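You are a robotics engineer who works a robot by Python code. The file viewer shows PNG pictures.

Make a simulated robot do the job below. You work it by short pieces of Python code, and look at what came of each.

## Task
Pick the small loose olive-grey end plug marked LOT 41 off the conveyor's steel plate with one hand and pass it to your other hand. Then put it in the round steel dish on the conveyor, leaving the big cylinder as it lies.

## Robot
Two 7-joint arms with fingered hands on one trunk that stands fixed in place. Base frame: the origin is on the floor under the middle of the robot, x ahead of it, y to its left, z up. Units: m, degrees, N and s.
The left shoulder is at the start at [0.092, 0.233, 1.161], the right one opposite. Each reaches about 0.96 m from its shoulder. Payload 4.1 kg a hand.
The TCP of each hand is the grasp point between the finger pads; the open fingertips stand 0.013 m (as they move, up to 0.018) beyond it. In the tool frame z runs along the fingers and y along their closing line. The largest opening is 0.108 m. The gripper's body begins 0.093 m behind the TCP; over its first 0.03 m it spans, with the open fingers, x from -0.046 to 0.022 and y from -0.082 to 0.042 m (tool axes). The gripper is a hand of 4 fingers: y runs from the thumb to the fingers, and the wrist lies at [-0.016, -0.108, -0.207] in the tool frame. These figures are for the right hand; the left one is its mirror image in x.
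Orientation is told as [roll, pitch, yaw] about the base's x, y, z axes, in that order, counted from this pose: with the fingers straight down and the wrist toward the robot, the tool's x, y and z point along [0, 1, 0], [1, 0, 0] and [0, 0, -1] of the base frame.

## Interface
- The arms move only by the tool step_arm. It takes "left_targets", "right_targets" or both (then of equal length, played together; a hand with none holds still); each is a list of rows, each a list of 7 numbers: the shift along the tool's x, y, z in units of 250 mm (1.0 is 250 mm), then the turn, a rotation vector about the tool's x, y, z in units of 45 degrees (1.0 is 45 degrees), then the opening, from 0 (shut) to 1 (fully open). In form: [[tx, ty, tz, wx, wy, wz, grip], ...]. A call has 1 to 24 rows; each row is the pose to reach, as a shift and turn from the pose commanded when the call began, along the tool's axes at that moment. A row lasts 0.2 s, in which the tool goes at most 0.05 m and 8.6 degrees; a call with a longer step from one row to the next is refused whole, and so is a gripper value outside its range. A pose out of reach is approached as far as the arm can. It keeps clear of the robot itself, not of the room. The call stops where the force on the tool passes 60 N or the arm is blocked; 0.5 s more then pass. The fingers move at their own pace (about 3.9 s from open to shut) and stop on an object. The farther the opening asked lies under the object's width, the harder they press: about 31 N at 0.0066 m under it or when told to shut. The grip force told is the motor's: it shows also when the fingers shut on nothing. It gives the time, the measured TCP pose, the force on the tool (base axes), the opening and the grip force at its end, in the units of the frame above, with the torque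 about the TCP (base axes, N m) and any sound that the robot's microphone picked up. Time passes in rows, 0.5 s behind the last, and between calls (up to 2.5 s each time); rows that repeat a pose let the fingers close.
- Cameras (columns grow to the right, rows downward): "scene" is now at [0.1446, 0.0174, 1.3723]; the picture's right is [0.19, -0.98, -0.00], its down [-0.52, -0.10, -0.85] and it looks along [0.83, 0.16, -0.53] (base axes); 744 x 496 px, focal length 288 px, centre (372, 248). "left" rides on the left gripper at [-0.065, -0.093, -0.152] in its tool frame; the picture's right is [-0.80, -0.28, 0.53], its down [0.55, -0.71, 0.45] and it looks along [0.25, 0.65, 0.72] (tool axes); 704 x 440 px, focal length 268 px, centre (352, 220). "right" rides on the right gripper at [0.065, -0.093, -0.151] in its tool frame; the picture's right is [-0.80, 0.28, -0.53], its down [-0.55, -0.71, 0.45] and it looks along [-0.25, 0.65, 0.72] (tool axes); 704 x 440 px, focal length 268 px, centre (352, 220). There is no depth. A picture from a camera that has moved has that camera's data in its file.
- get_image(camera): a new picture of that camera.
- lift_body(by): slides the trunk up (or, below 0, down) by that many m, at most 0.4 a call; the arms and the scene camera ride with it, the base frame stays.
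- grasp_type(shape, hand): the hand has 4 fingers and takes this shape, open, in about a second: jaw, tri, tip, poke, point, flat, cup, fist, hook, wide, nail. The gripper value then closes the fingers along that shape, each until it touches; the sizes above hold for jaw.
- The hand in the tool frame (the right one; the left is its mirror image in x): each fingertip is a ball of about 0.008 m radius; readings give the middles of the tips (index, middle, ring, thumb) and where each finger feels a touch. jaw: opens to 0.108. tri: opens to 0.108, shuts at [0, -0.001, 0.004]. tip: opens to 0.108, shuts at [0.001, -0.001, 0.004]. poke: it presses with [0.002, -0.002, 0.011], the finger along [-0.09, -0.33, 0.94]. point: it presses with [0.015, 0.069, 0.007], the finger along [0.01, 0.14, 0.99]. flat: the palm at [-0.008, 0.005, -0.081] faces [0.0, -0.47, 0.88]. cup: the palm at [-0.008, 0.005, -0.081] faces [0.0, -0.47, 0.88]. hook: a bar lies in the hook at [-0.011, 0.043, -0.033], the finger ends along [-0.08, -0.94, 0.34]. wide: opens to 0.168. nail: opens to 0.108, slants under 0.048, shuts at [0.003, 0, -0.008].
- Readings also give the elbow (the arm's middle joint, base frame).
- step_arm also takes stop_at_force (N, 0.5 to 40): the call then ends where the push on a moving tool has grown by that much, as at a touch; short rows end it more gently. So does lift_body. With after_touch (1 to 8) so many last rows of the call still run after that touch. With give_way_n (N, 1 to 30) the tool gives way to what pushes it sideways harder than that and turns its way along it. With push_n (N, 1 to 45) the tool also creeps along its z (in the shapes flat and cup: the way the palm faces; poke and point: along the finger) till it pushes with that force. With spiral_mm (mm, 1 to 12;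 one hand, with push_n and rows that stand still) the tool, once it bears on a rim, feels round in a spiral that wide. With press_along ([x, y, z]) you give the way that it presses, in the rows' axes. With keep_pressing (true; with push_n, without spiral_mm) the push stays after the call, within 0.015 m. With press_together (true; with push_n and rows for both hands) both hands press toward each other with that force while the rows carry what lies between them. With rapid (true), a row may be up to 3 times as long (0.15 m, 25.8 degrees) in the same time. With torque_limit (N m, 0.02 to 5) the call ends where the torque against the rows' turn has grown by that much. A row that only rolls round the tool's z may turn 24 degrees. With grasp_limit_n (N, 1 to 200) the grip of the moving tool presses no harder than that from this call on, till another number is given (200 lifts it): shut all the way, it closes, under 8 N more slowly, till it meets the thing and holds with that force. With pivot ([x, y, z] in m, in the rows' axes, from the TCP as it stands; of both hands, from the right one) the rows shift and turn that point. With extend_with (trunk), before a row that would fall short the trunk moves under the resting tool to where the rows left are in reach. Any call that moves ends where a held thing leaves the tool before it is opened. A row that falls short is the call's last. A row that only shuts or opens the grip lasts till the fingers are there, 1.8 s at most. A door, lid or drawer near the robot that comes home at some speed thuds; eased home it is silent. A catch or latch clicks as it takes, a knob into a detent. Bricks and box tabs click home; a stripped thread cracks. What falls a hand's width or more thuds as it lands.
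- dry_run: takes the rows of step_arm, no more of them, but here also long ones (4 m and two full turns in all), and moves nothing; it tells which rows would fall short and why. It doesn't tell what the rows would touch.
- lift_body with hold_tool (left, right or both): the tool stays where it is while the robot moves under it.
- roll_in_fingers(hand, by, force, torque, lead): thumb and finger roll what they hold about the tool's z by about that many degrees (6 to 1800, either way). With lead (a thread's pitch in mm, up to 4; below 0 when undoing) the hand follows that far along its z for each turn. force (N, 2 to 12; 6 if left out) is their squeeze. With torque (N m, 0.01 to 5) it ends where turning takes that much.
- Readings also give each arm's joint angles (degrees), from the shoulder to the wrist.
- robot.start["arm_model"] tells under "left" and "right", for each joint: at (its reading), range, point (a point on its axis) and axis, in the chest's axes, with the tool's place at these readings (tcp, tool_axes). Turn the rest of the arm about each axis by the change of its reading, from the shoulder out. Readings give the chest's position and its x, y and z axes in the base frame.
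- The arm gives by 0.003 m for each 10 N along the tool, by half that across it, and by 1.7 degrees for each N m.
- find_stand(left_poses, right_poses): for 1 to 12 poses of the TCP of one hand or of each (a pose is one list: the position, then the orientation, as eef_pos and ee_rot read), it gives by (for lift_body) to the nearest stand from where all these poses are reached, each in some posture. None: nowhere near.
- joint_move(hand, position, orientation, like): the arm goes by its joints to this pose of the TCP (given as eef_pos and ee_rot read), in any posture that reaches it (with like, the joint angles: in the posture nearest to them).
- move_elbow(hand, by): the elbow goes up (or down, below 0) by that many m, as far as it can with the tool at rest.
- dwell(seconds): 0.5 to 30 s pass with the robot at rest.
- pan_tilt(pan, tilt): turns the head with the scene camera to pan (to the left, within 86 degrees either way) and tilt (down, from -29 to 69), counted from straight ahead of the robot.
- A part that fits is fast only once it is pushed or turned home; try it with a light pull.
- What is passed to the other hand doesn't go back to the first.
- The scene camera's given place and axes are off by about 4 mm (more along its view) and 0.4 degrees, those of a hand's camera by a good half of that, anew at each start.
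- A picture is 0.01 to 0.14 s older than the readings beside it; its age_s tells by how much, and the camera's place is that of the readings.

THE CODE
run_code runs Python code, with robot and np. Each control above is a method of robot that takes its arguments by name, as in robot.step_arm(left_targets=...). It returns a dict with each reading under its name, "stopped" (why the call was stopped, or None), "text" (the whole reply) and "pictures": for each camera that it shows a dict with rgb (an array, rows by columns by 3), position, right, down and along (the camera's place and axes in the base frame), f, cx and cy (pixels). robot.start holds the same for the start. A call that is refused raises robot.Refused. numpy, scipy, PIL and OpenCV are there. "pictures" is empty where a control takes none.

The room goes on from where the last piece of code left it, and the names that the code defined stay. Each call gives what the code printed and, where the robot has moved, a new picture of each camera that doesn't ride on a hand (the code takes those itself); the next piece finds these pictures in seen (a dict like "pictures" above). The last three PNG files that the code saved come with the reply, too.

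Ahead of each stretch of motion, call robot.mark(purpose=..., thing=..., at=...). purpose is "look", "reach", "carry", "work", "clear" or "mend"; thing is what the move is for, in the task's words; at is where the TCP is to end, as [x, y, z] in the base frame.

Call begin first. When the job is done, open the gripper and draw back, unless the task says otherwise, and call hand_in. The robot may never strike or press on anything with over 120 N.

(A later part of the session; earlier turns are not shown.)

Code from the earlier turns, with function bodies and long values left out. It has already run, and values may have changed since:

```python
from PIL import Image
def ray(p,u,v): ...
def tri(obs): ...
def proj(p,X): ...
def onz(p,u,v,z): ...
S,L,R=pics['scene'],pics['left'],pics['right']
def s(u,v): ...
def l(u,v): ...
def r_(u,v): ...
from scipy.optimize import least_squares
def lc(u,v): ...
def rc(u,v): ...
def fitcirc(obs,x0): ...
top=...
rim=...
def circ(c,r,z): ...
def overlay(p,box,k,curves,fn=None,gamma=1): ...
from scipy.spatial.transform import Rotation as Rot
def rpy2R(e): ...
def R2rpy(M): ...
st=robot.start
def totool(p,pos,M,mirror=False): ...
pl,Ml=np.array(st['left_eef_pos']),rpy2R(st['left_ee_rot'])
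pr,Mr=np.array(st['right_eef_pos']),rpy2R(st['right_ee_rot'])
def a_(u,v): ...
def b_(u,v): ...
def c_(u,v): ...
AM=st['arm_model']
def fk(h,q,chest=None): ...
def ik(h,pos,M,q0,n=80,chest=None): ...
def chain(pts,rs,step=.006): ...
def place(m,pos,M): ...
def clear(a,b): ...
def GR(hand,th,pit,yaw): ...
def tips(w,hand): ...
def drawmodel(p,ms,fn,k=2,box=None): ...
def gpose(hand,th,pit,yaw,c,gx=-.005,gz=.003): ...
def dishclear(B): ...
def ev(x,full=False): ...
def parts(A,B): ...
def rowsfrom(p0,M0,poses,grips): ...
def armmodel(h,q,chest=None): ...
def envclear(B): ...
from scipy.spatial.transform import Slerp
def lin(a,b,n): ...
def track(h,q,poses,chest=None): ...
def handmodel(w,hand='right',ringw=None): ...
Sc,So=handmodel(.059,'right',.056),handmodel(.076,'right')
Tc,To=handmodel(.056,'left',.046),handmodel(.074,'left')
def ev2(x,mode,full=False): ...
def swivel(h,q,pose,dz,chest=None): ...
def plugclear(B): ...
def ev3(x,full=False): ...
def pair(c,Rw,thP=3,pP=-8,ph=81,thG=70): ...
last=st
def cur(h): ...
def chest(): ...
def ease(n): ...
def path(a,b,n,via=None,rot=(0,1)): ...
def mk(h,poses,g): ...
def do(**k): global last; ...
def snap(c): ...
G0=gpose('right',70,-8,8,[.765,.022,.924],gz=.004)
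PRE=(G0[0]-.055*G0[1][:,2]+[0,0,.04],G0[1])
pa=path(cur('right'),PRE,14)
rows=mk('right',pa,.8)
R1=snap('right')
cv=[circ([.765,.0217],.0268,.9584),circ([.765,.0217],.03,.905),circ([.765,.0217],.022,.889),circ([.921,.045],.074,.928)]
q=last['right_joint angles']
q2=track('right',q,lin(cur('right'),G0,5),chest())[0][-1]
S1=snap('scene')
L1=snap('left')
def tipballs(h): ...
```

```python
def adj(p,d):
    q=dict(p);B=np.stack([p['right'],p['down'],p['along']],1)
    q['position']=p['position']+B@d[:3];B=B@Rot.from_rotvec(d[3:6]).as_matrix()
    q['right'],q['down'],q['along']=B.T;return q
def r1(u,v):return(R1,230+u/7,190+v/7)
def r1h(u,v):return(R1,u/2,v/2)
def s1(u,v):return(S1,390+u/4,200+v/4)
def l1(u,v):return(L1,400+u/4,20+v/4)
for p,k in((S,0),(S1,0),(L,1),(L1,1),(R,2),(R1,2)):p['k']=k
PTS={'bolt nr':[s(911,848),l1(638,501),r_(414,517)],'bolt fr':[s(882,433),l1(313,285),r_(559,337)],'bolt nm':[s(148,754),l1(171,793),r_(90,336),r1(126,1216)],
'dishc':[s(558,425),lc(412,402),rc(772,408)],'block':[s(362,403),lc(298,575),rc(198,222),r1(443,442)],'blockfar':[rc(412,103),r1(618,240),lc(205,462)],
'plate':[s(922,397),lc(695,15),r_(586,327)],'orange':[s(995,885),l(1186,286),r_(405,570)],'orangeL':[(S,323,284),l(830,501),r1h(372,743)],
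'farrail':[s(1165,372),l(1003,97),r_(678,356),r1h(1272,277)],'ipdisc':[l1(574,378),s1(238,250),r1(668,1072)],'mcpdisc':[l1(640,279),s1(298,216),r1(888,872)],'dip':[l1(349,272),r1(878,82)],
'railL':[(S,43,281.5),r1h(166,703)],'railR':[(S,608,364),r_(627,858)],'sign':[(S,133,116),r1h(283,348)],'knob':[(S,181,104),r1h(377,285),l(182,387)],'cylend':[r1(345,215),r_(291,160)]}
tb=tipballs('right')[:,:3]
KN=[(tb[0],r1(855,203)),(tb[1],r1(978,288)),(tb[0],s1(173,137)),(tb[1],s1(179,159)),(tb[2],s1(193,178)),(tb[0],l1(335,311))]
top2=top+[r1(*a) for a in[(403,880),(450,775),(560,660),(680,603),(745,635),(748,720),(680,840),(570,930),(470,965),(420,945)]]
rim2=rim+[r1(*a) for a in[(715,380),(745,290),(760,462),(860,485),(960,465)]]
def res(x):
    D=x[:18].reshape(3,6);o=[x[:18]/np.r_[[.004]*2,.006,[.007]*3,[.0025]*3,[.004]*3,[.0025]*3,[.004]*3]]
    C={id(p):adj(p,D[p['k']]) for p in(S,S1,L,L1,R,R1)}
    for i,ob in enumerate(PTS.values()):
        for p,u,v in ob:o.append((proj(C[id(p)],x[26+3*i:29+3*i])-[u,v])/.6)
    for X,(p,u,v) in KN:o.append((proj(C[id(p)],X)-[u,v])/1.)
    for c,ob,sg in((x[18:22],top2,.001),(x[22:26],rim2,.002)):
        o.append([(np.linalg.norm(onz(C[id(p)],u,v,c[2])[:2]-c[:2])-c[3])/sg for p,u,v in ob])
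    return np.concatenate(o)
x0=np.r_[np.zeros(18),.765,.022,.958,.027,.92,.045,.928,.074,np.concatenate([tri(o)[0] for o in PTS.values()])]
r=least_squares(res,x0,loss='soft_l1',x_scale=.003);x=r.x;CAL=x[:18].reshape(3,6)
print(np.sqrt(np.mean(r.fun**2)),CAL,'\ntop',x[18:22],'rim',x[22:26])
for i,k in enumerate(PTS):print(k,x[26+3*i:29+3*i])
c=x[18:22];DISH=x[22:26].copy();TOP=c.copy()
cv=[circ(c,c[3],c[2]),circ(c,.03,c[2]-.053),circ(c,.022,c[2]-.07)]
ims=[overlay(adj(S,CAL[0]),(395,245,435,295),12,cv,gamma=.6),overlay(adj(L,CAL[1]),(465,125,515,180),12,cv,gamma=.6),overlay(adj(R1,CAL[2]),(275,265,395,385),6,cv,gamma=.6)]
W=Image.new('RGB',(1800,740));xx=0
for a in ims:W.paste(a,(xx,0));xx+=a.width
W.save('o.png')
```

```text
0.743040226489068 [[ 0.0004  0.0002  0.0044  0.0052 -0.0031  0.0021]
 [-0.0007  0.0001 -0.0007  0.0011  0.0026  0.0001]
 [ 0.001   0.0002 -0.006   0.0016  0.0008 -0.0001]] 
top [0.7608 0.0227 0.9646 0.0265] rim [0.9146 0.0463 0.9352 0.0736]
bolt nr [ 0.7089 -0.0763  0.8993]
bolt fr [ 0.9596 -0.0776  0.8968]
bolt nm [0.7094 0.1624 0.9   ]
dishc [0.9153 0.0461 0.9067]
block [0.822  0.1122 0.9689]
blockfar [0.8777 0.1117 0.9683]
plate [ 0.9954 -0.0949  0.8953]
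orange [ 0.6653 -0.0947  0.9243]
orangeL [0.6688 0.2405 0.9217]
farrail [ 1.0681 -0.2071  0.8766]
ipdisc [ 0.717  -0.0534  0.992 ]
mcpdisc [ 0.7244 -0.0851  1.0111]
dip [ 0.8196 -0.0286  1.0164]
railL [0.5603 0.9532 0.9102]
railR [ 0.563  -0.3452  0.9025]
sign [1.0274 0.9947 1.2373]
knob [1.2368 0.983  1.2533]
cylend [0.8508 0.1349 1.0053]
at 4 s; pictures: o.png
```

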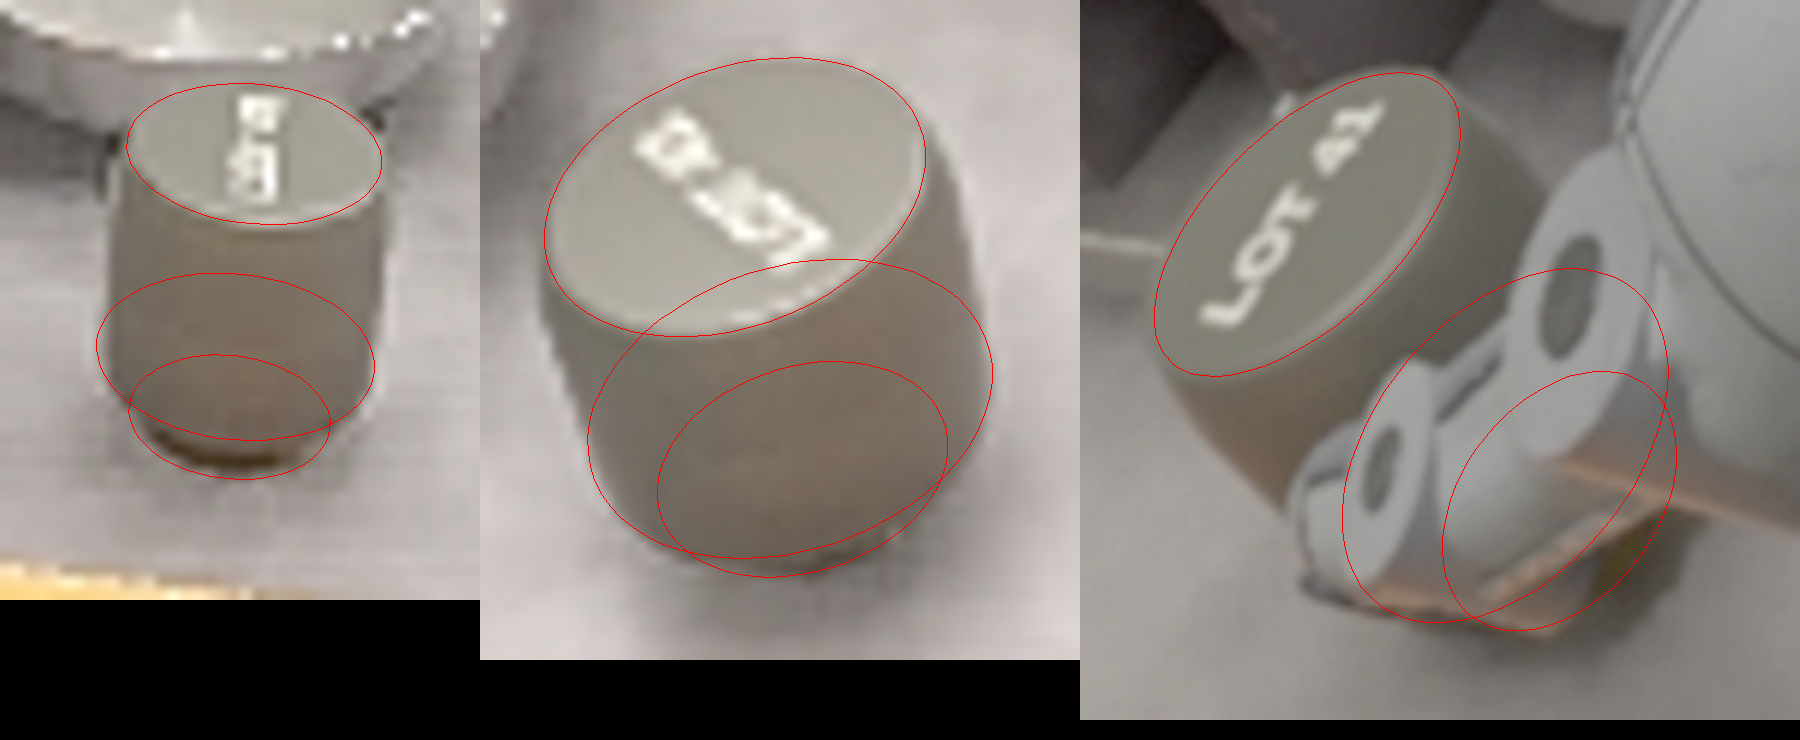

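```python
boxes={'plate':([.63,-.096,.8],[1.0,.45,.897]),'orange':([.628,-.096,.88],[.668,.245,.926]),'rail':([.54,-.35,.7],[.57,.96,.906]),'side':([.69,-.17,.7],[.89,-.1,.892]),'roller':([.6,-.33,.7],[1.1,-.15,.87]),'block':([.821,.111,.88],[.88,.126,.97])}
def envclear(B):
    o={}
    for k,(lo,hi) in boxes.items():
        o[k]=(np.linalg.norm(np.maximum(0,np.maximum(np.array(lo)-B[:,:3],B[:,:3]-hi)),axis=1)-B[:,3]).min()
    rr=np.maximum(0,np.hypot(B[:,0]-.85,B[:,2]-1.005)-.055);o['cyl']=(np.hypot(rr,np.maximum(0,.126-B[:,1]))-B[:,3]).min()
    r=np.hypot(B[:,0]-DISH[0],B[:,1]-DISH[1]);o['dish']=(np.hypot(r-.074,np.maximum(0,B[:,2]-DISH[2]))-B[:,3]).min()
    return {k:int(v*1000) for k,v in o.items()}
G0=gpose('right',69,-8,7,[.761,.0227,.931],gz=.003)
q2=track('right',last['right_joint angles'],lin(cur('right'),G0,5),chest())[0][-1];print(q2,envclear(armmodel('right',q2,chest())),envclear(place(handmodel(.088),*G0)))
pa=path(cur('right'),G0,7,via=[G0[0]-.03*G0[1][:,2]])
do(right_targets=mk('right',pa,.8))
R2=adj(snap('right'),CAL[2]);S2=adj(snap('scene'),CAL[0]);L2=adj(snap('left'),CAL[1])
overlay(R2,(200,120,500,400),4,cv,'r.png',gamma=.7);overlay(L2,(420,60,680,240),5,[],'l.png',gamma=.7);overlay(S2,(370,215,570,320),7,[],'s.png',gamma=.7)
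print(envclear(armmodel('right',last['right_joint angles'],chest())))
```

```text
[ 44.2519  24.7051 -30.1762  86.5402  71.9009 -35.0612  45.1356] {'plate': 78, 'orange': 55, 'rail': 11, 'side': 44, 'roller': 61, 'block': 287, 'cyl': 283, 'dish': 222} {'plate': 13, 'orange': 28, 'rail': 76, 'side': 32, 'roller': 58, 'block': 69, 'cyl': 84, 'dish': 14}
time: 5.8
left_eef_pos: [0.5048, 0.2419, 1.2323]
left_ee_rot: [-0.2, 0.1, 0.0]
left_ft_force: [0.3, 0.2, 0.3]
left_wrist_torque: [-0.01, 0.01, 0.05]
left_opening: 0.1076
left_finger_force: 0.0
left_shape: jaw
left_fingertips: [[-0.0095, 0.0618, 0.0036], [0.0094, 0.0625, 0.0041], [0.0284, 0.0618, -0.0002], [0.0075, -0.061, 0.0016]]
left_joint angles: [86.9, 74.6, -32.6, 109.4, -93.4, 106.7, -127.6]
left_elbow: [0.3122, 0.528, 1.2669]
right_eef_pos: [0.7601, 0.0216, 0.9371]
right_ee_rot: [69.3, -8.2, 7.3]
right_ft_force: [-0.6, -0.5, 0.2]
right_wrist_torque: [0.0, -0.03, 0.02]
right_opening: 0.0886
right_finger_force: 0.0
right_shape: jaw
right_fingertips: [[0.0087, 0.0511, 0.0041], [-0.0094, 0.0511, 0.0047], [-0.0288, 0.0525, -0.0001], [-0.0057, -0.0514, 0.0021]]
right_joint angles: [43.4, 24.8, -29.6, 88.1, 71.5, -35.2, 45.3]
right_elbow: [0.3652, -0.3474, 0.913]
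right joints allow a turn about the tool's z of: [120.0, -10.0]
trunk travel left (down, up): [-0.648, 0.292]
chest position: [0.0043, 0.0008, 1.1412]
chest axes: [[1.0, 0.0, -0.0043], [0.0, 1.0, -0.0009], [0.0043, 0.0009, 1.0]]
head pan, tilt: [10.7, 32.0]
{'plate': 79, 'orange': 57, 'rail': 13, 'side': 46, 'roller': 63, 'block': 291, 'cyl': 287, 'dish': 227}
at 6 s; pictures: scene, r.png, l.png, s.png
```

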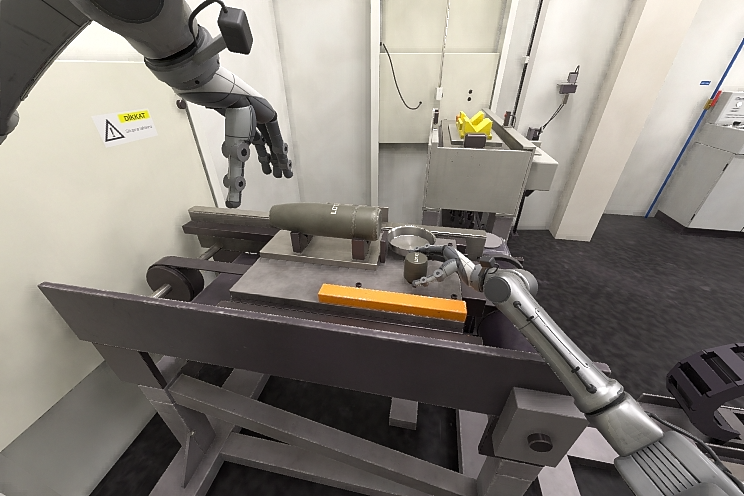

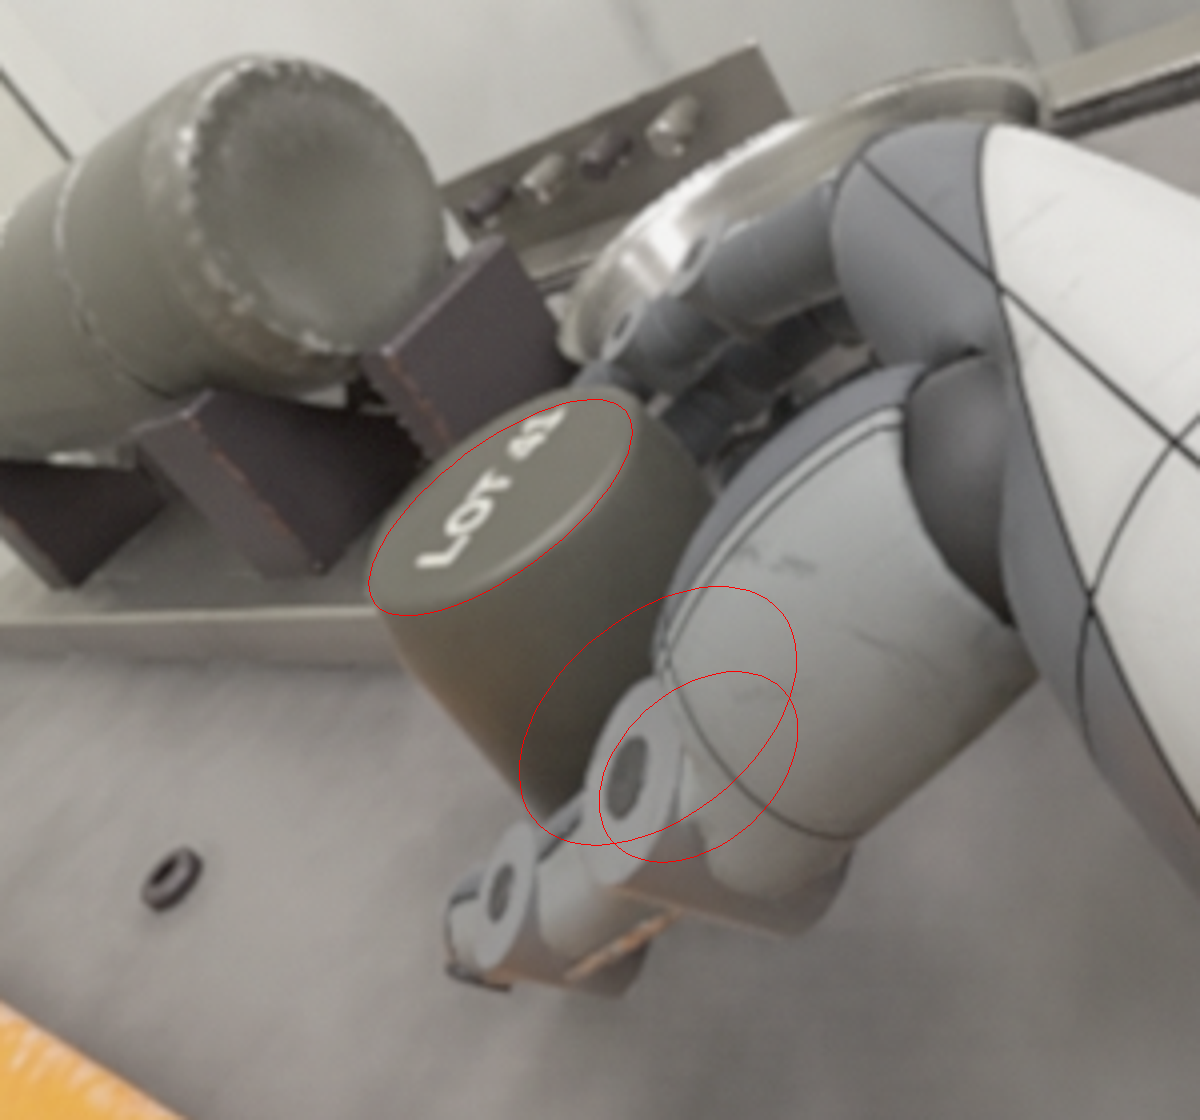

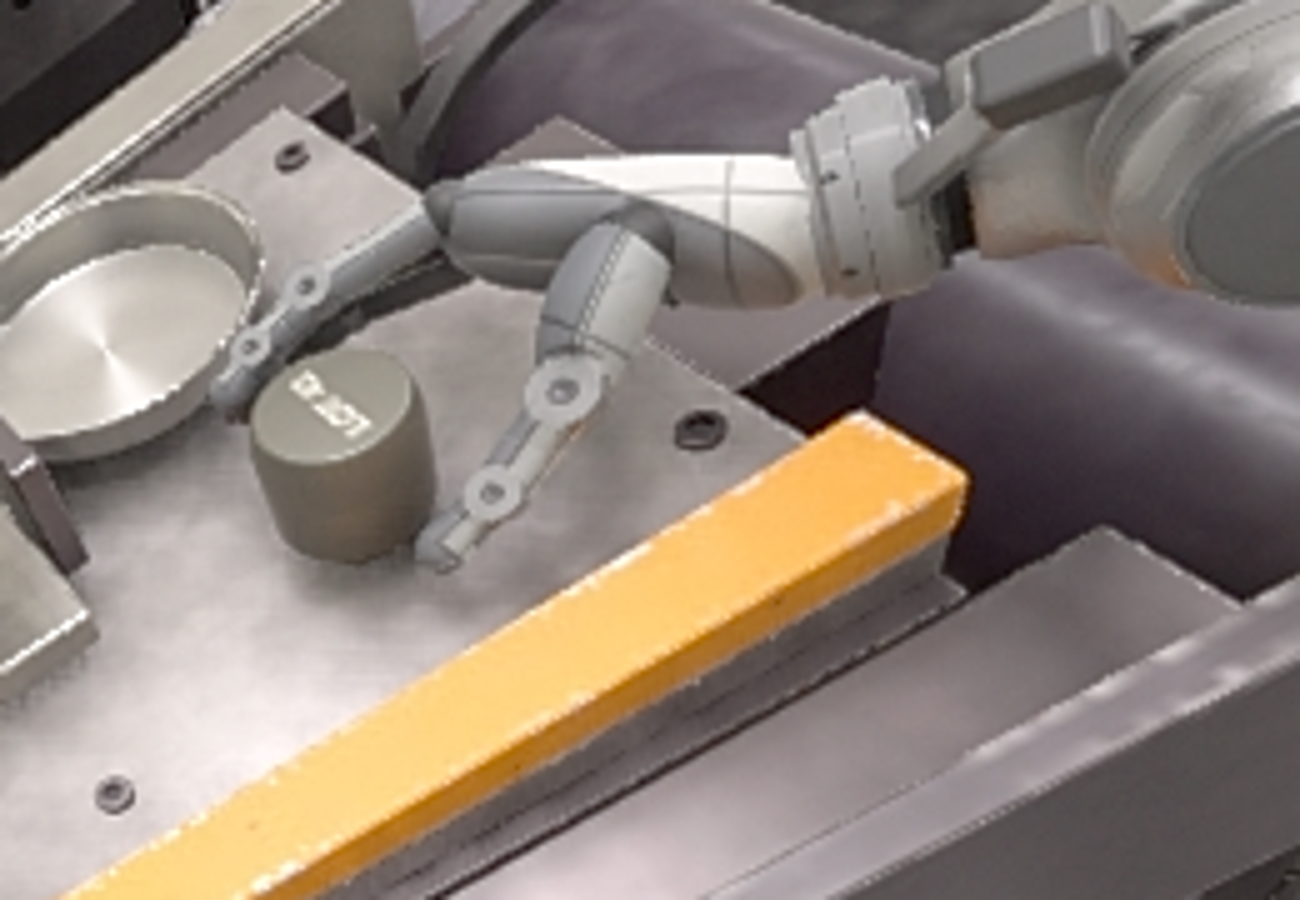

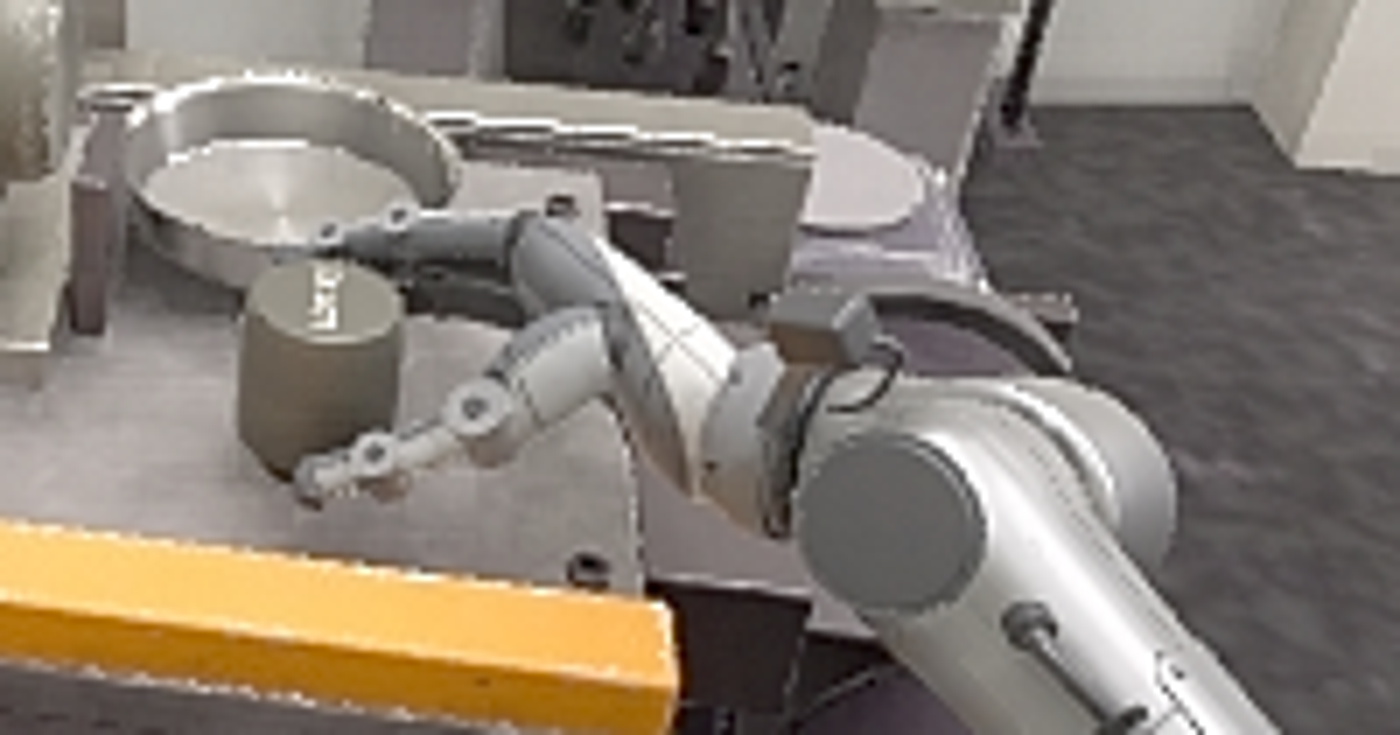

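```python
do(right_targets=[[0,0,0,0,0,0,.4]]*2,grasp_limit_n=20)
R2=adj(snap('right'),CAL[2]);S2=adj(snap('scene'),CAL[0]);L2=adj(snap('left'),CAL[1])
overlay(R2,(200,120,500,400),4,cv,'r.png',gamma=.7);overlay(L2,(420,60,680,240),5,cv,'l.png',gamma=.7)
print(tipballs('right'))
```

```text
time: 7.5
left_eef_pos: [0.5048, 0.2419, 1.2322]
left_ee_rot: [-0.2, 0.1, 0.0]
left_ft_force: [0.5, 0.4, 0.6]
left_mean force: [-0.05, 0.03, 0.01]
left_wrist_torque: [0.02, -0.01, 0.0]
left_opening: 0.1076
left_finger_force: 0.1
left_shape: jaw
left_fingertips: [[-0.0095, 0.0618, 0.0036], [0.0094, 0.0625, 0.0041], [0.0284, 0.0618, -0.0002], [0.0075, -0.061, 0.0016]]
left_joint angles: [86.9, 74.6, -32.6, 109.4, -93.3, 106.7, -127.6]
left_elbow: [0.3122, 0.528, 1.2669]
right_eef_pos: [0.7603, 0.0214, 0.9372]
right_ee_rot: [69.3, -8.2, 7.1]
right_ft_force: [0.3, 0.6, 0.4]
right_mean force: [0.36, 0.1, -0.01]
right_wrist_torque: [-0.01, 0.05, -0.04]
right_opening: 0.052
right_finger_force: 19.8
right_shape: jaw
right_fingertips: [[0.0093, 0.0334, 0.0044], [-0.0103, 0.0345, 0.0042], [-0.027, 0.0307, 0.0001], [-0.0025, -0.0359, 0.003]]
right_touch: [[0.0088, 0.0298, 0.0032], [-0.0094, 0.028, 0.0042], [-0.0257, 0.0259, 0.0014], [-0.0038, -0.0312, 0.0033]]
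right_joint angles: [43.4, 24.8, -29.6, 88.1, 71.4, -35.3, 45.4]
right_elbow: [0.3652, -0.3474, 0.913]
right joints allow a turn about the tool's z of: [120.0, -10.0]
trunk travel left (down, up): [-0.648, 0.292]
chest position: [0.0044, 0.0008, 1.1412]
chest axes: [[1.0, 0.0, -0.0043], [0.0, 1.0, -0.0009], [0.0043, 0.0009, 1.0]]
head pan, tilt: [10.7, 32.0]
[[0.7912 0.0327 0.949  0.008 ]
 [0.7957 0.0261 0.9311 0.008 ]
 [0.7952 0.0162 0.9165 0.008 ]
 [0.7253 0.019  0.9287 0.008 ]]
at 7 s; pictures: scene, r.png, l.png
```

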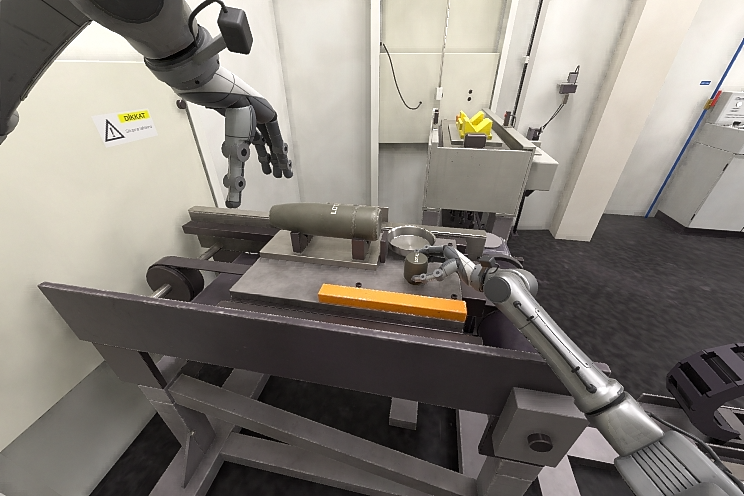

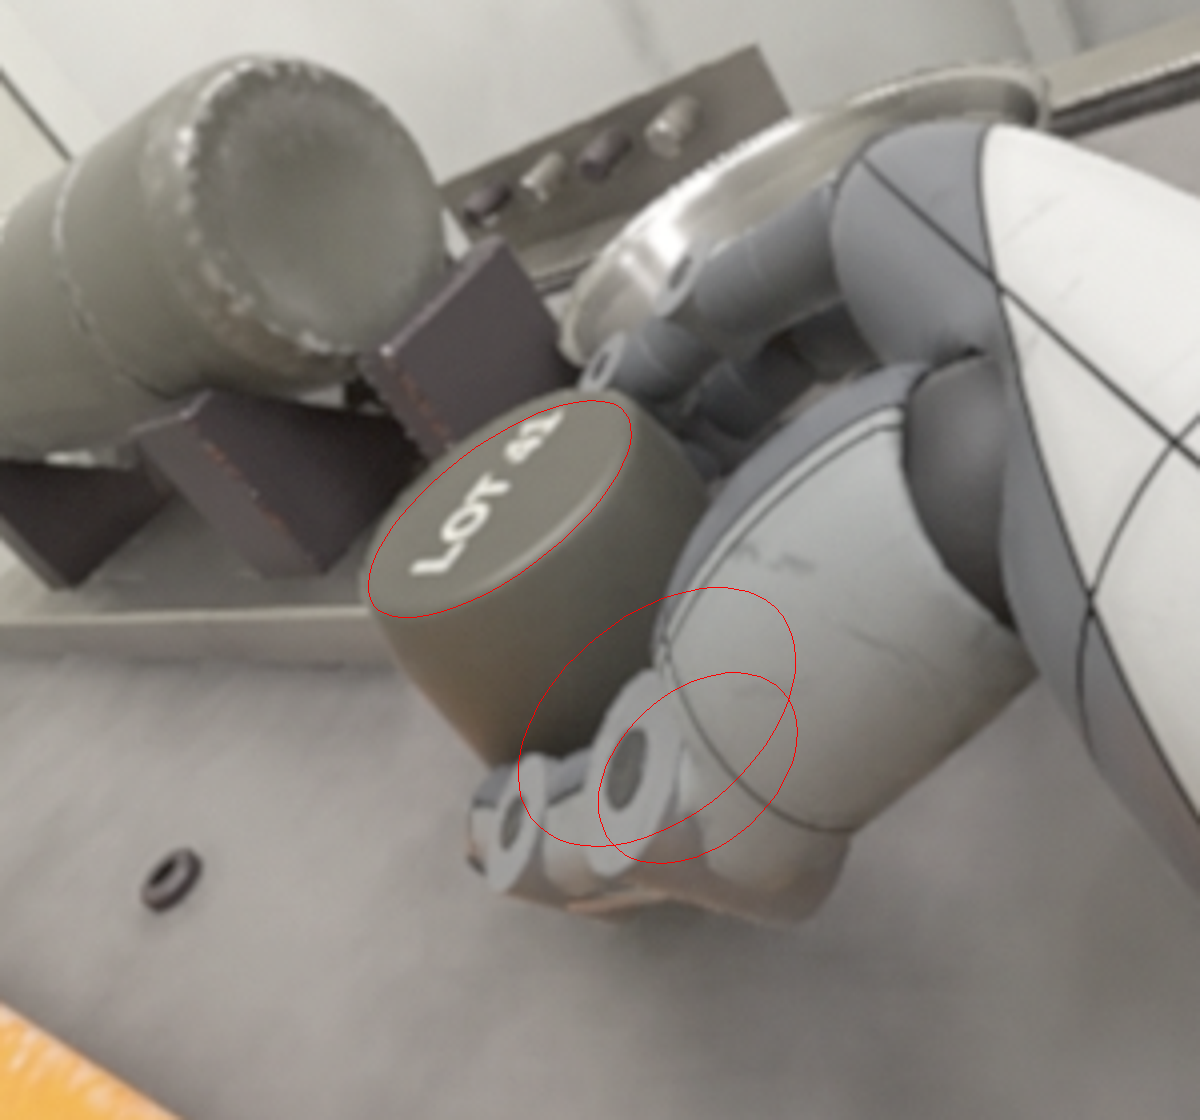

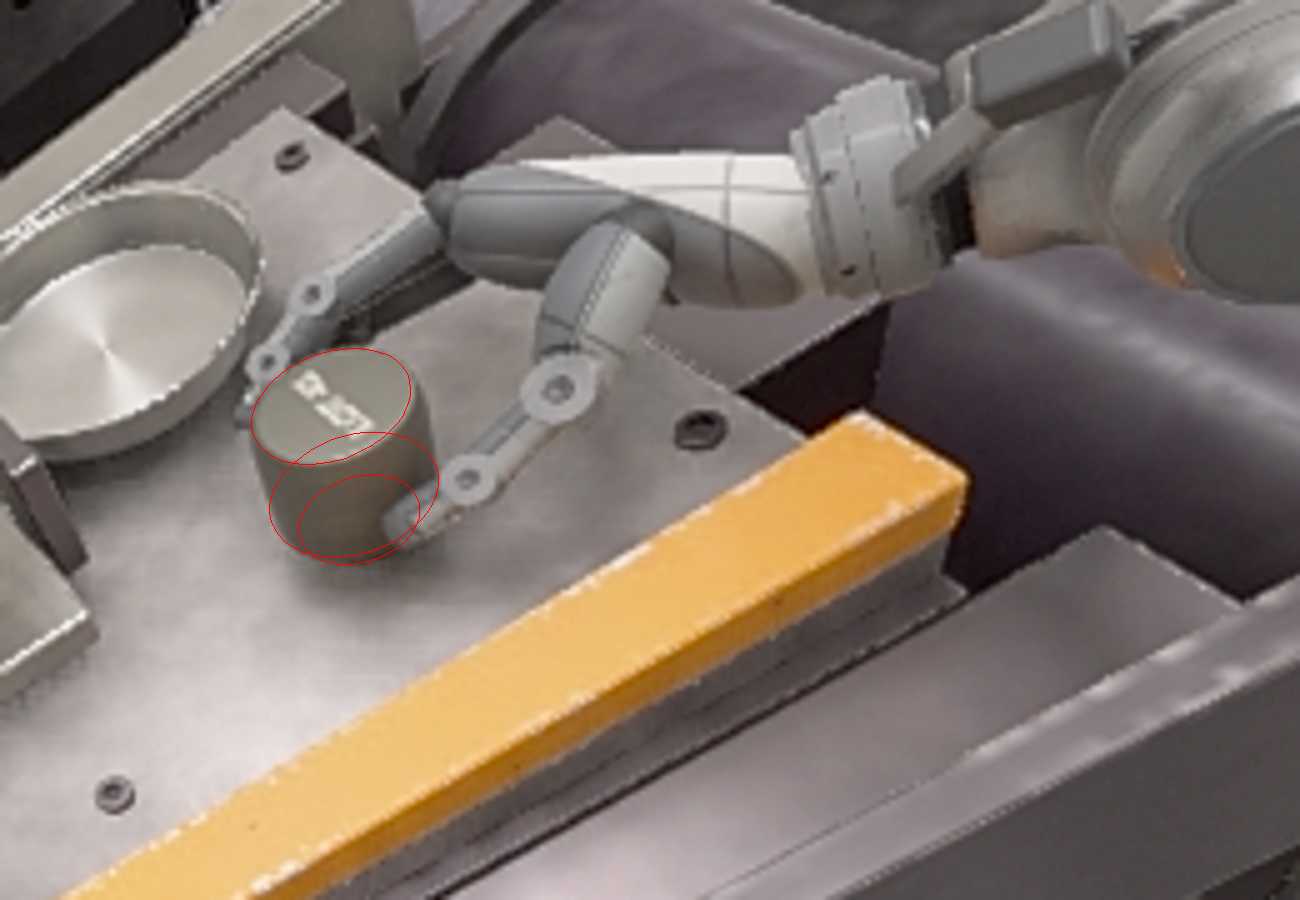

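```python
def mul(a,b):return a[0]+a[1]@b[0],a[1]@b[1]
def inv(a):return -a[1].T@a[0],a[1].T
PL0=(np.array([.7605,.0225,.9655]),Rot.from_euler('z',7,degrees=True).as_matrix())
T_RP=mul(inv(cur('right')),PL0)
Sc=handmodel(.054,'right',.046);So=handmodel(.074,'right');To=handmodel(.072,'left');Tc=handmodel(.052,'left',.04)
def lgrasp(th,pit,ph,depth,gx=-.005):
    pp,pM=gpose('left',th,pit,ph,[0,0,0],gx=gx)
    return pp+[0,0,-depth-(tips(.054,'left')@pM.T+pp)[[0,1],2].max()],pM
Gp=inv(T_RP)
for depth in(.010,.013,.016):
  for th in(0,4,8):
    print(depth,th,[(ph,(1000*np.minimum(parts(place(Sc,*Gp),place(To,*lgrasp(th,-8,ph,depth))),parts(place(So,*Gp),place(Tc,*lgrasp(th,-8,ph,depth))))).round().tolist()) for ph in(76,80,84,88)])
T_PL=lgrasp(4,-8,82,.013)
for yaw,roll,c in((-60,-35,[.75,.02,1.11]),(-55,-35,[.75,0.0,1.11]),(-55,-45,[.75,0.0,1.11])):
    H=(np.array(c),Rot.from_euler('zx',[yaw,roll],degrees=True).as_matrix())
    GH=mul(H,inv(T_RP));PH=mul(H,T_PL);PP=(PH[0]+.065*H[1][:,2],PH[1])
    par=path(cur('right'),GH,18,via=[cur('right')[0]+[0,0,.10]],rot=(.1,1));pal=path(cur('left'),PP,18)
    Qr=track('right',last['right_joint angles'],par,chest())[0];Ql=track('left',last['left_joint angles'],pal+lin(PP,PH,3),chest())[0]
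    print('==',R2rpy(GH[1]),R2rpy(PH[1]),Qr[-1].round(),Ql[-1].round(),np.abs(np.diff(Qr,axis=0)).max(0).round())
    print([min(envclear(armmodel('right',q,chest())).values()) for q in Qr])
    def full(h,q,pose,m):return np.r_[armmodel(h,q,chest()),place(m,*pose)]
    print([int(1000*clear(full('right',a,pa_,Sc),full('left',b,pb_,To))) for a,b,pa_,pb_ in zip(Qr,Ql,par,pal)],parts(full('right',Qr[-1],GH,Sc),full('left',Ql[-1],PH,To)),envclear(place(To,*PH)))
    print(robot.dry_run(left_targets=mk('left',pal+lin(PP,PH,3),.66),right_targets=mk('right',par+[GH]*3,.4))['text'])
```

```text
0.01 0 [(76, [7.0, 45.0]), (80, [10.0, 50.0]), (84, [7.0, 55.0]), (88, [4.0, 60.0])]
0.01 4 [(76, [7.0, 36.0]), (80, [9.0, 40.0]), (84, [9.0, 45.0]), (88, [6.0, 50.0])]
0.01 8 [(76, [6.0, 27.0]), (80, [8.0, 30.0]), (84, [10.0, 34.0]), (88, [8.0, 39.0])]
0.013 0 [(76, [7.0, 43.0]), (80, [9.0, 48.0]), (84, [6.0, 53.0]), (88, [4.0, 58.0])]
0.013 4 [(76, [7.0, 34.0]), (80, [9.0, 38.0]), (84, [8.0, 43.0]), (88, [6.0, 48.0])]
0.013 8 [(76, [5.0, 25.0]), (80, [8.0, 28.0]), (84, [10.0, 32.0]), (88, [8.0, 37.0])]
0.016 0 [(76, [7.0, 41.0]), (80, [9.0, 46.0]), (84, [6.0, 52.0]), (88, [3.0, 57.0])]
0.016 4 [(76, [6.0, 32.0]), (80, [9.0, 36.0]), (84, [8.0, 41.0]), (88, [5.0, 47.0])]
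0.016 8 [(76, [5.0, 23.0]), (80, [7.0, 26.0]), (84, [10.0, 31.0]), (88, [8.0, 36.0])]
== [ 48.0578 -37.4444 -51.3022] [-36.3049   5.6684  22.6801] [ 49.   1. -35.  93. -43. -81.  91.] [  79.   39.  -43.   80. -123.   77.  -93.] [ 1.  3.  1.  4. 12.  5.  9.]
[13, 16, 18, 23, 27, 32, 38, 44, 49, 52, 54, 55, 56, 55, 54, 53, 52, 51]
[368, 357, 342, 313, 281, 248, 216, 179, 139, 103, 75, 58, 56, 61, 47, 37, 30, 27] (np.float64(0.009953607927288093), np.float64(0.017153813277158828)) {'plate': 174, 'orange': 171, 'rail': 231, 'side': 220, 'roller': 263, 'block': 126, 'cyl': 77, 'dish': 148}
every row is in reach
left fingertips at the last pose, as now bent (base frame): [[0.809, 0.022, 1.099], [0.803, 0.036, 1.087], [0.796, 0.052, 1.08], [0.691, -0.012, 1.103]]
right fingertips at the last pose, as now bent (base frame): [[0.771, -0.009, 1.109], [0.766, -0.024, 1.098], [0.757, -0.036, 1.089], [0.732, 0.024, 1.06]]
== [ 45.3883 -35.5426 -45.6175] [-35.0932   8.2713  26.9238] [ 49.   6. -35.  98. -34. -82.  88.] [  82.   36.  -45.   77. -124.   81.  -88.] [ 1.  2.  1.  3. 12.  5.  9.]
[13, 16, 18, 23, 28, 33, 38, 43, 47, 50, 53, 53, 53, 52, 52, 51, 50, 49]
[368, 356, 340, 311, 279, 247, 215, 177, 137, 102, 74, 58, 56, 60, 46, 36, 30, 27] (np.float64(0.009953607927288225), np.float64(0.014518760235270572)) {'plate': 173, 'orange': 173, 'rail': 234, 'side': 213, 'roller': 253, 'block': 134, 'cyl': 90, 'dish': 148}
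every row is in reach
left fingertips at the last pose, as now bent (base frame): [[0.808, 0.006, 1.096], [0.801, 0.02, 1.085], [0.792, 0.035, 1.078], [0.693, -0.036, 1.105]]
right fingertips at the last pose, as now bent (base frame): [[0.773, -0.028, 1.108], [0.769, -0.043, 1.097], [0.76, -0.055, 1.088], [0.73, 0.003, 1.061]]
== [ 35.9315 -42.3346 -39.6554] [-44.2245  12.6788  25.259 ] [ 51.   9. -39.  98. -33. -84.  83.] [  78.   37.  -41.   80. -122.   75.  -85.] [ 1.  2.  1.  3. 12.  5.  9.]
[13, 16, 18, 23, 29, 34, 39, 43, 47, 49, 50, 50, 49, 49, 48, 47, 46, 46]
[368, 356, 341, 311, 278, 245, 212, 174, 134, 99, 72, 58, 57, 59, 45, 35, 30, 27] (np.float64(0.009953607927288218), np.float64(0.019377209566860953)) {'plate': 169, 'orange': 176, 'rail': 238, 'side': 210, 'roller': 257, 'block': 132, 'cyl': 86, 'dish': 145}
every row is in reach
left fingertips at the last pose, as now bent (base frame): [[0.808, 0.004, 1.095], [0.801, 0.015, 1.081], [0.792, 0.028, 1.072], [0.693, -0.037, 1.112]]
right fingertips at the last pose, as now bent (base frame): [[0.773, -0.027, 1.113], [0.769, -0.044, 1.105], [0.76, -0.058, 1.098], [0.73, -0.005, 1.062]]
at 7 s; pictures: scene
```

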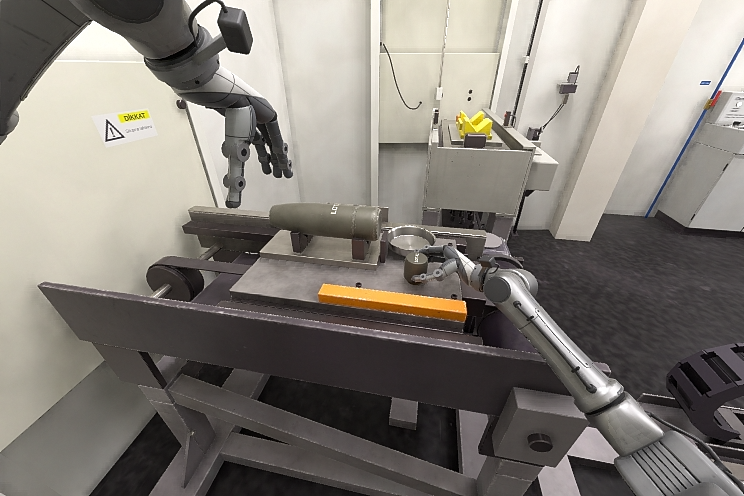

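```python
T_PL=lgrasp(3,-8,81,.014)
H=(np.array([.75,.005,1.10]),Rot.from_euler('zx',[-60,-42],degrees=True).as_matrix())
GH=mul(H,inv(T_RP));PH=mul(H,T_PL);PP=(PH[0]+.06*H[1][:,2],PH[1])
par=path(cur('right'),GH,18,via=[cur('right')[0]+[0,0,.11]],rot=(.1,1));pal=path(cur('left'),PP,18)
Qr=track('right',last['right_joint angles'],par,chest())[0];Ql=track('left',last['left_joint angles'],pal,chest())[0]
c1=[min(envclear(armmodel('right',q,chest())).values()) for q in Qr];c2=[int(1000*clear(full('right',a,pa_,Sc),full('left',b,pb_,To))) for a,b,pa_,pb_ in zip(Qr,Ql,par,pal)]
print(c1,c2)
t=robot.dry_run(left_targets=mk('left',pal,.65),right_targets=mk('right',par,.4))['text']
assert t.startswith('every row') and min(c1)>10 and min(c2)>20
robot.mark(purpose='carry',thing='end plug marked LOT 41, to the other hand',at=[float(v) for v in GH[0]])
do(left_targets=mk('left',pal,.65),right_targets=mk('right',par,.4))
def plugcv(T):return [c@T[1].T+T[0] for c in(circ([0,0],.0265,0),circ([0,0],.03,-.053),circ([0,0],.02,-.069))]
R3=adj(snap('right'),CAL[2]);S3=adj(snap('scene'),CAL[0]);L3=adj(snap('left'),CAL[1])
cv=plugcv(mul(cur('right'),T_RP))
overlay(R3,(0,0,704,440),2,cv,'r.png',gamma=.7);overlay(L3,(0,0,704,440),2,cv,'l.png',gamma=.7)
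```

```text
[13, 16, 19, 24, 29, 34, 40, 44, 48, 51, 53, 53, 53, 52, 50, 49, 48, 47] [368, 355, 339, 308, 275, 240, 207, 170, 129, 93, 66, 53, 54, 53, 40, 31, 27, 24]
time: 12.3
left_eef_pos: [0.7496, 0.0314, 1.1392]
left_ee_rot: [-42.1, 7.7, 20.8]
left_ft_force: [0.1, -0.9, -1.4]
left_wrist_torque: [-0.01, 0.01, 0.02]
left_opening: 0.0699
left_finger_force: 0.1
left_shape: jaw
left_fingertips: [[-0.0093, 0.0429, 0.0036], [0.0096, 0.0423, 0.0033], [0.0272, 0.0436, 0.0], [0.0052, -0.0434, 0.0036]]
left_joint angles: [79.7, 44.6, -41.9, 82.0, -115.5, 73.5, -92.8]
left_elbow: [0.435, 0.3973, 1.1649]
right_eef_pos: [0.748, -0.015, 1.0782]
right_ee_rot: [41.9, -43.0, -47.0]
right_ft_force: [-0.3, -0.4, -3.6]
right_wrist_torque: [0.03, -0.02, 0.01]
right_opening: 0.0498
right_finger_force: 20.2
right_shape: jaw
right_fingertips: [[0.008, 0.0316, 0.0036], [-0.0099, 0.0317, 0.0044], [-0.0272, 0.0303, 0.0003], [-0.0036, -0.0379, 0.0032]]
right_touch: [[0.0081, 0.0279, 0.0027], [-0.0089, 0.0267, 0.0039], [-0.0265, 0.0236, 0.0029], [-0.0046, -0.0319, 0.0035]]
right_joint angles: [53.2, 12.8, -46.8, 97.2, -35.0, -88.7, 95.0]
right_elbow: [0.4056, -0.2456, 0.9337]
left joints allow a turn about the tool's z of: [50.0, -100.0]
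right joints allow a turn about the tool's z of: [80.0, -240.0]
trunk travel left (down, up): [-0.648, 0.292]
chest position: [0.0062, 0.0005, 1.1409]
chest axes: [[1.0, 0.0, -0.0054], [0.0, 1.0, -0.0007], [0.0054, 0.0007, 1.0]]
head pan, tilt: [10.7, 32.0]
at 12 s; pictures: scene, r.png, l.png
```

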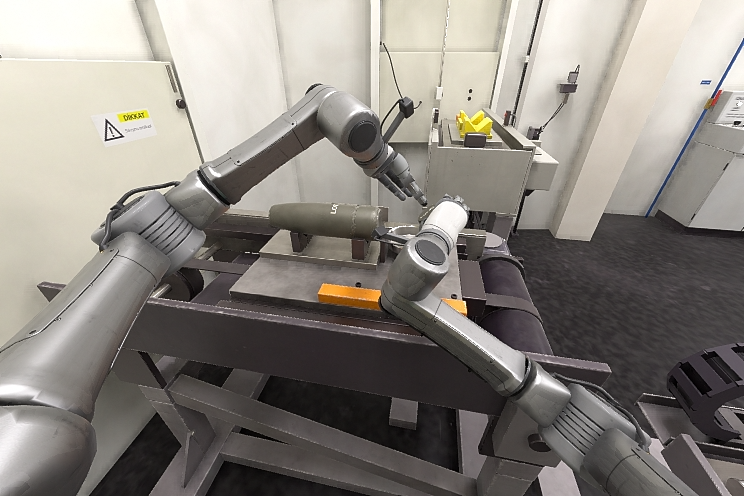

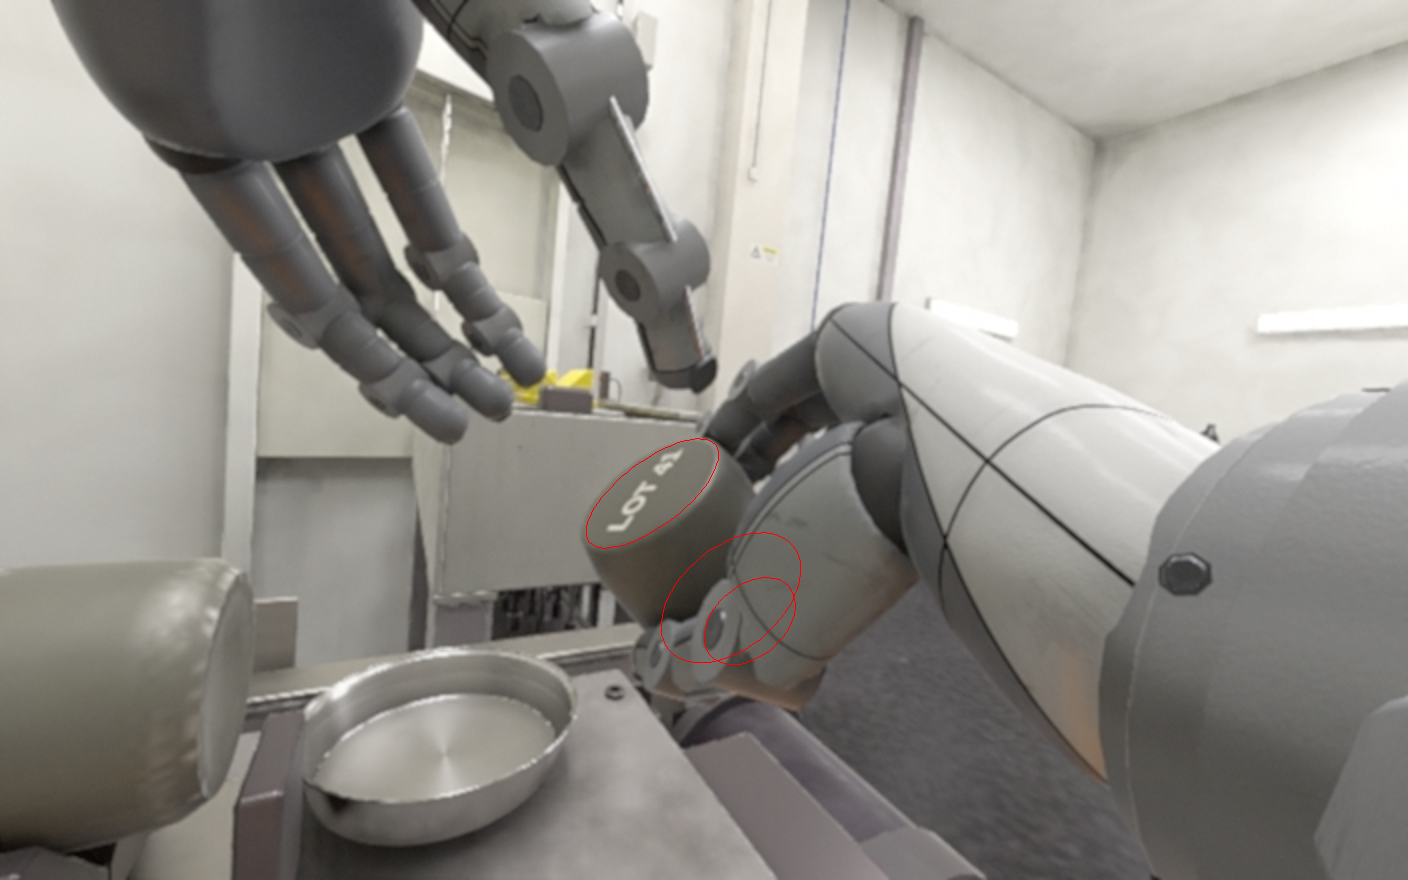

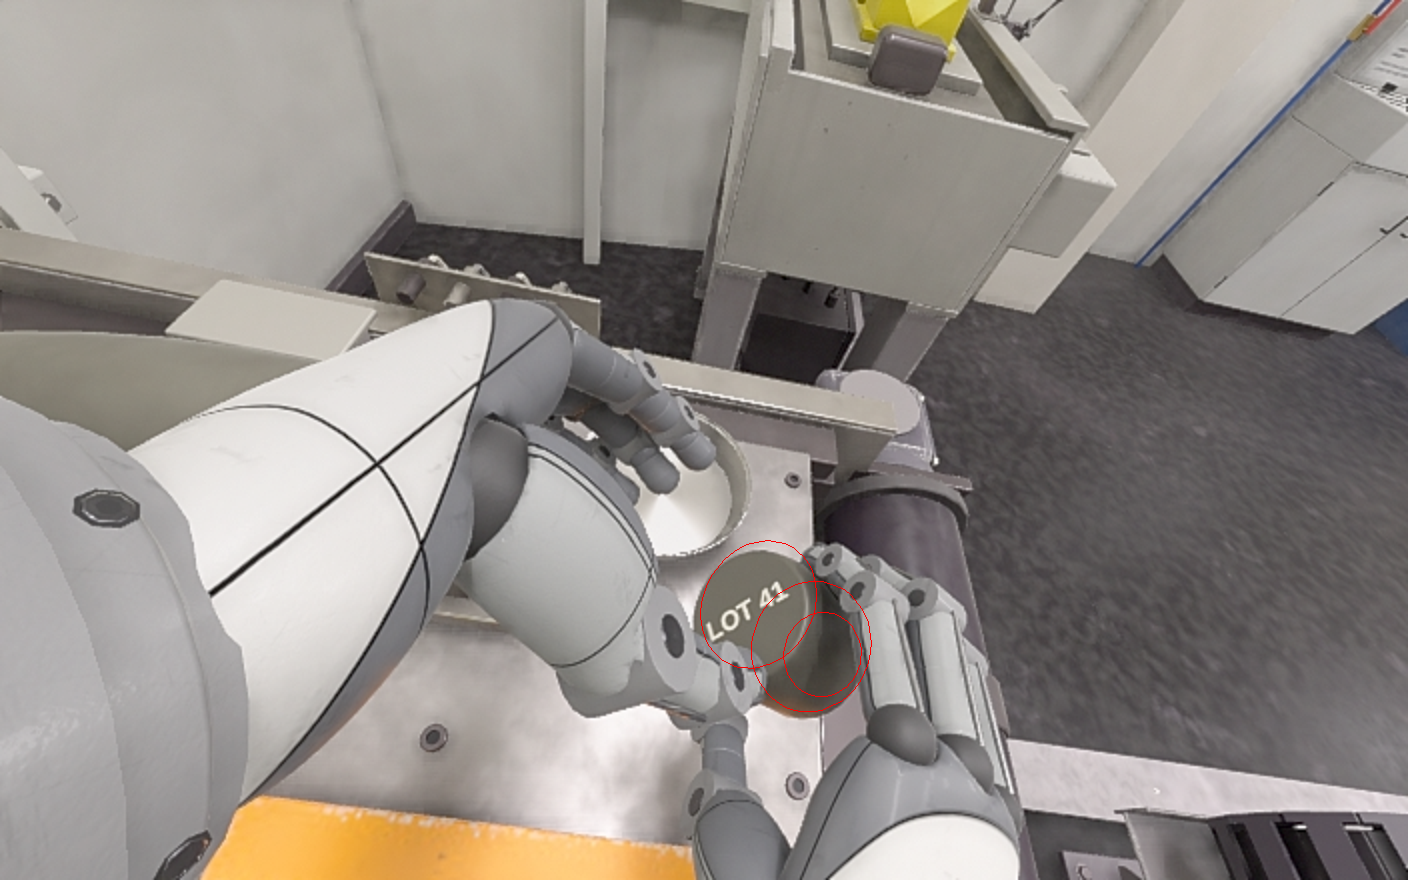

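```python
drawmodel(R3,[tipballs('left')],'r.png',6,(190,150,410,350))
drawmodel(L3,[tipballs('left'),tipballs('right')],'l.png',6,(290,190,510,400))
```

```text
at 12 s; pictures: r.png, l.png
```

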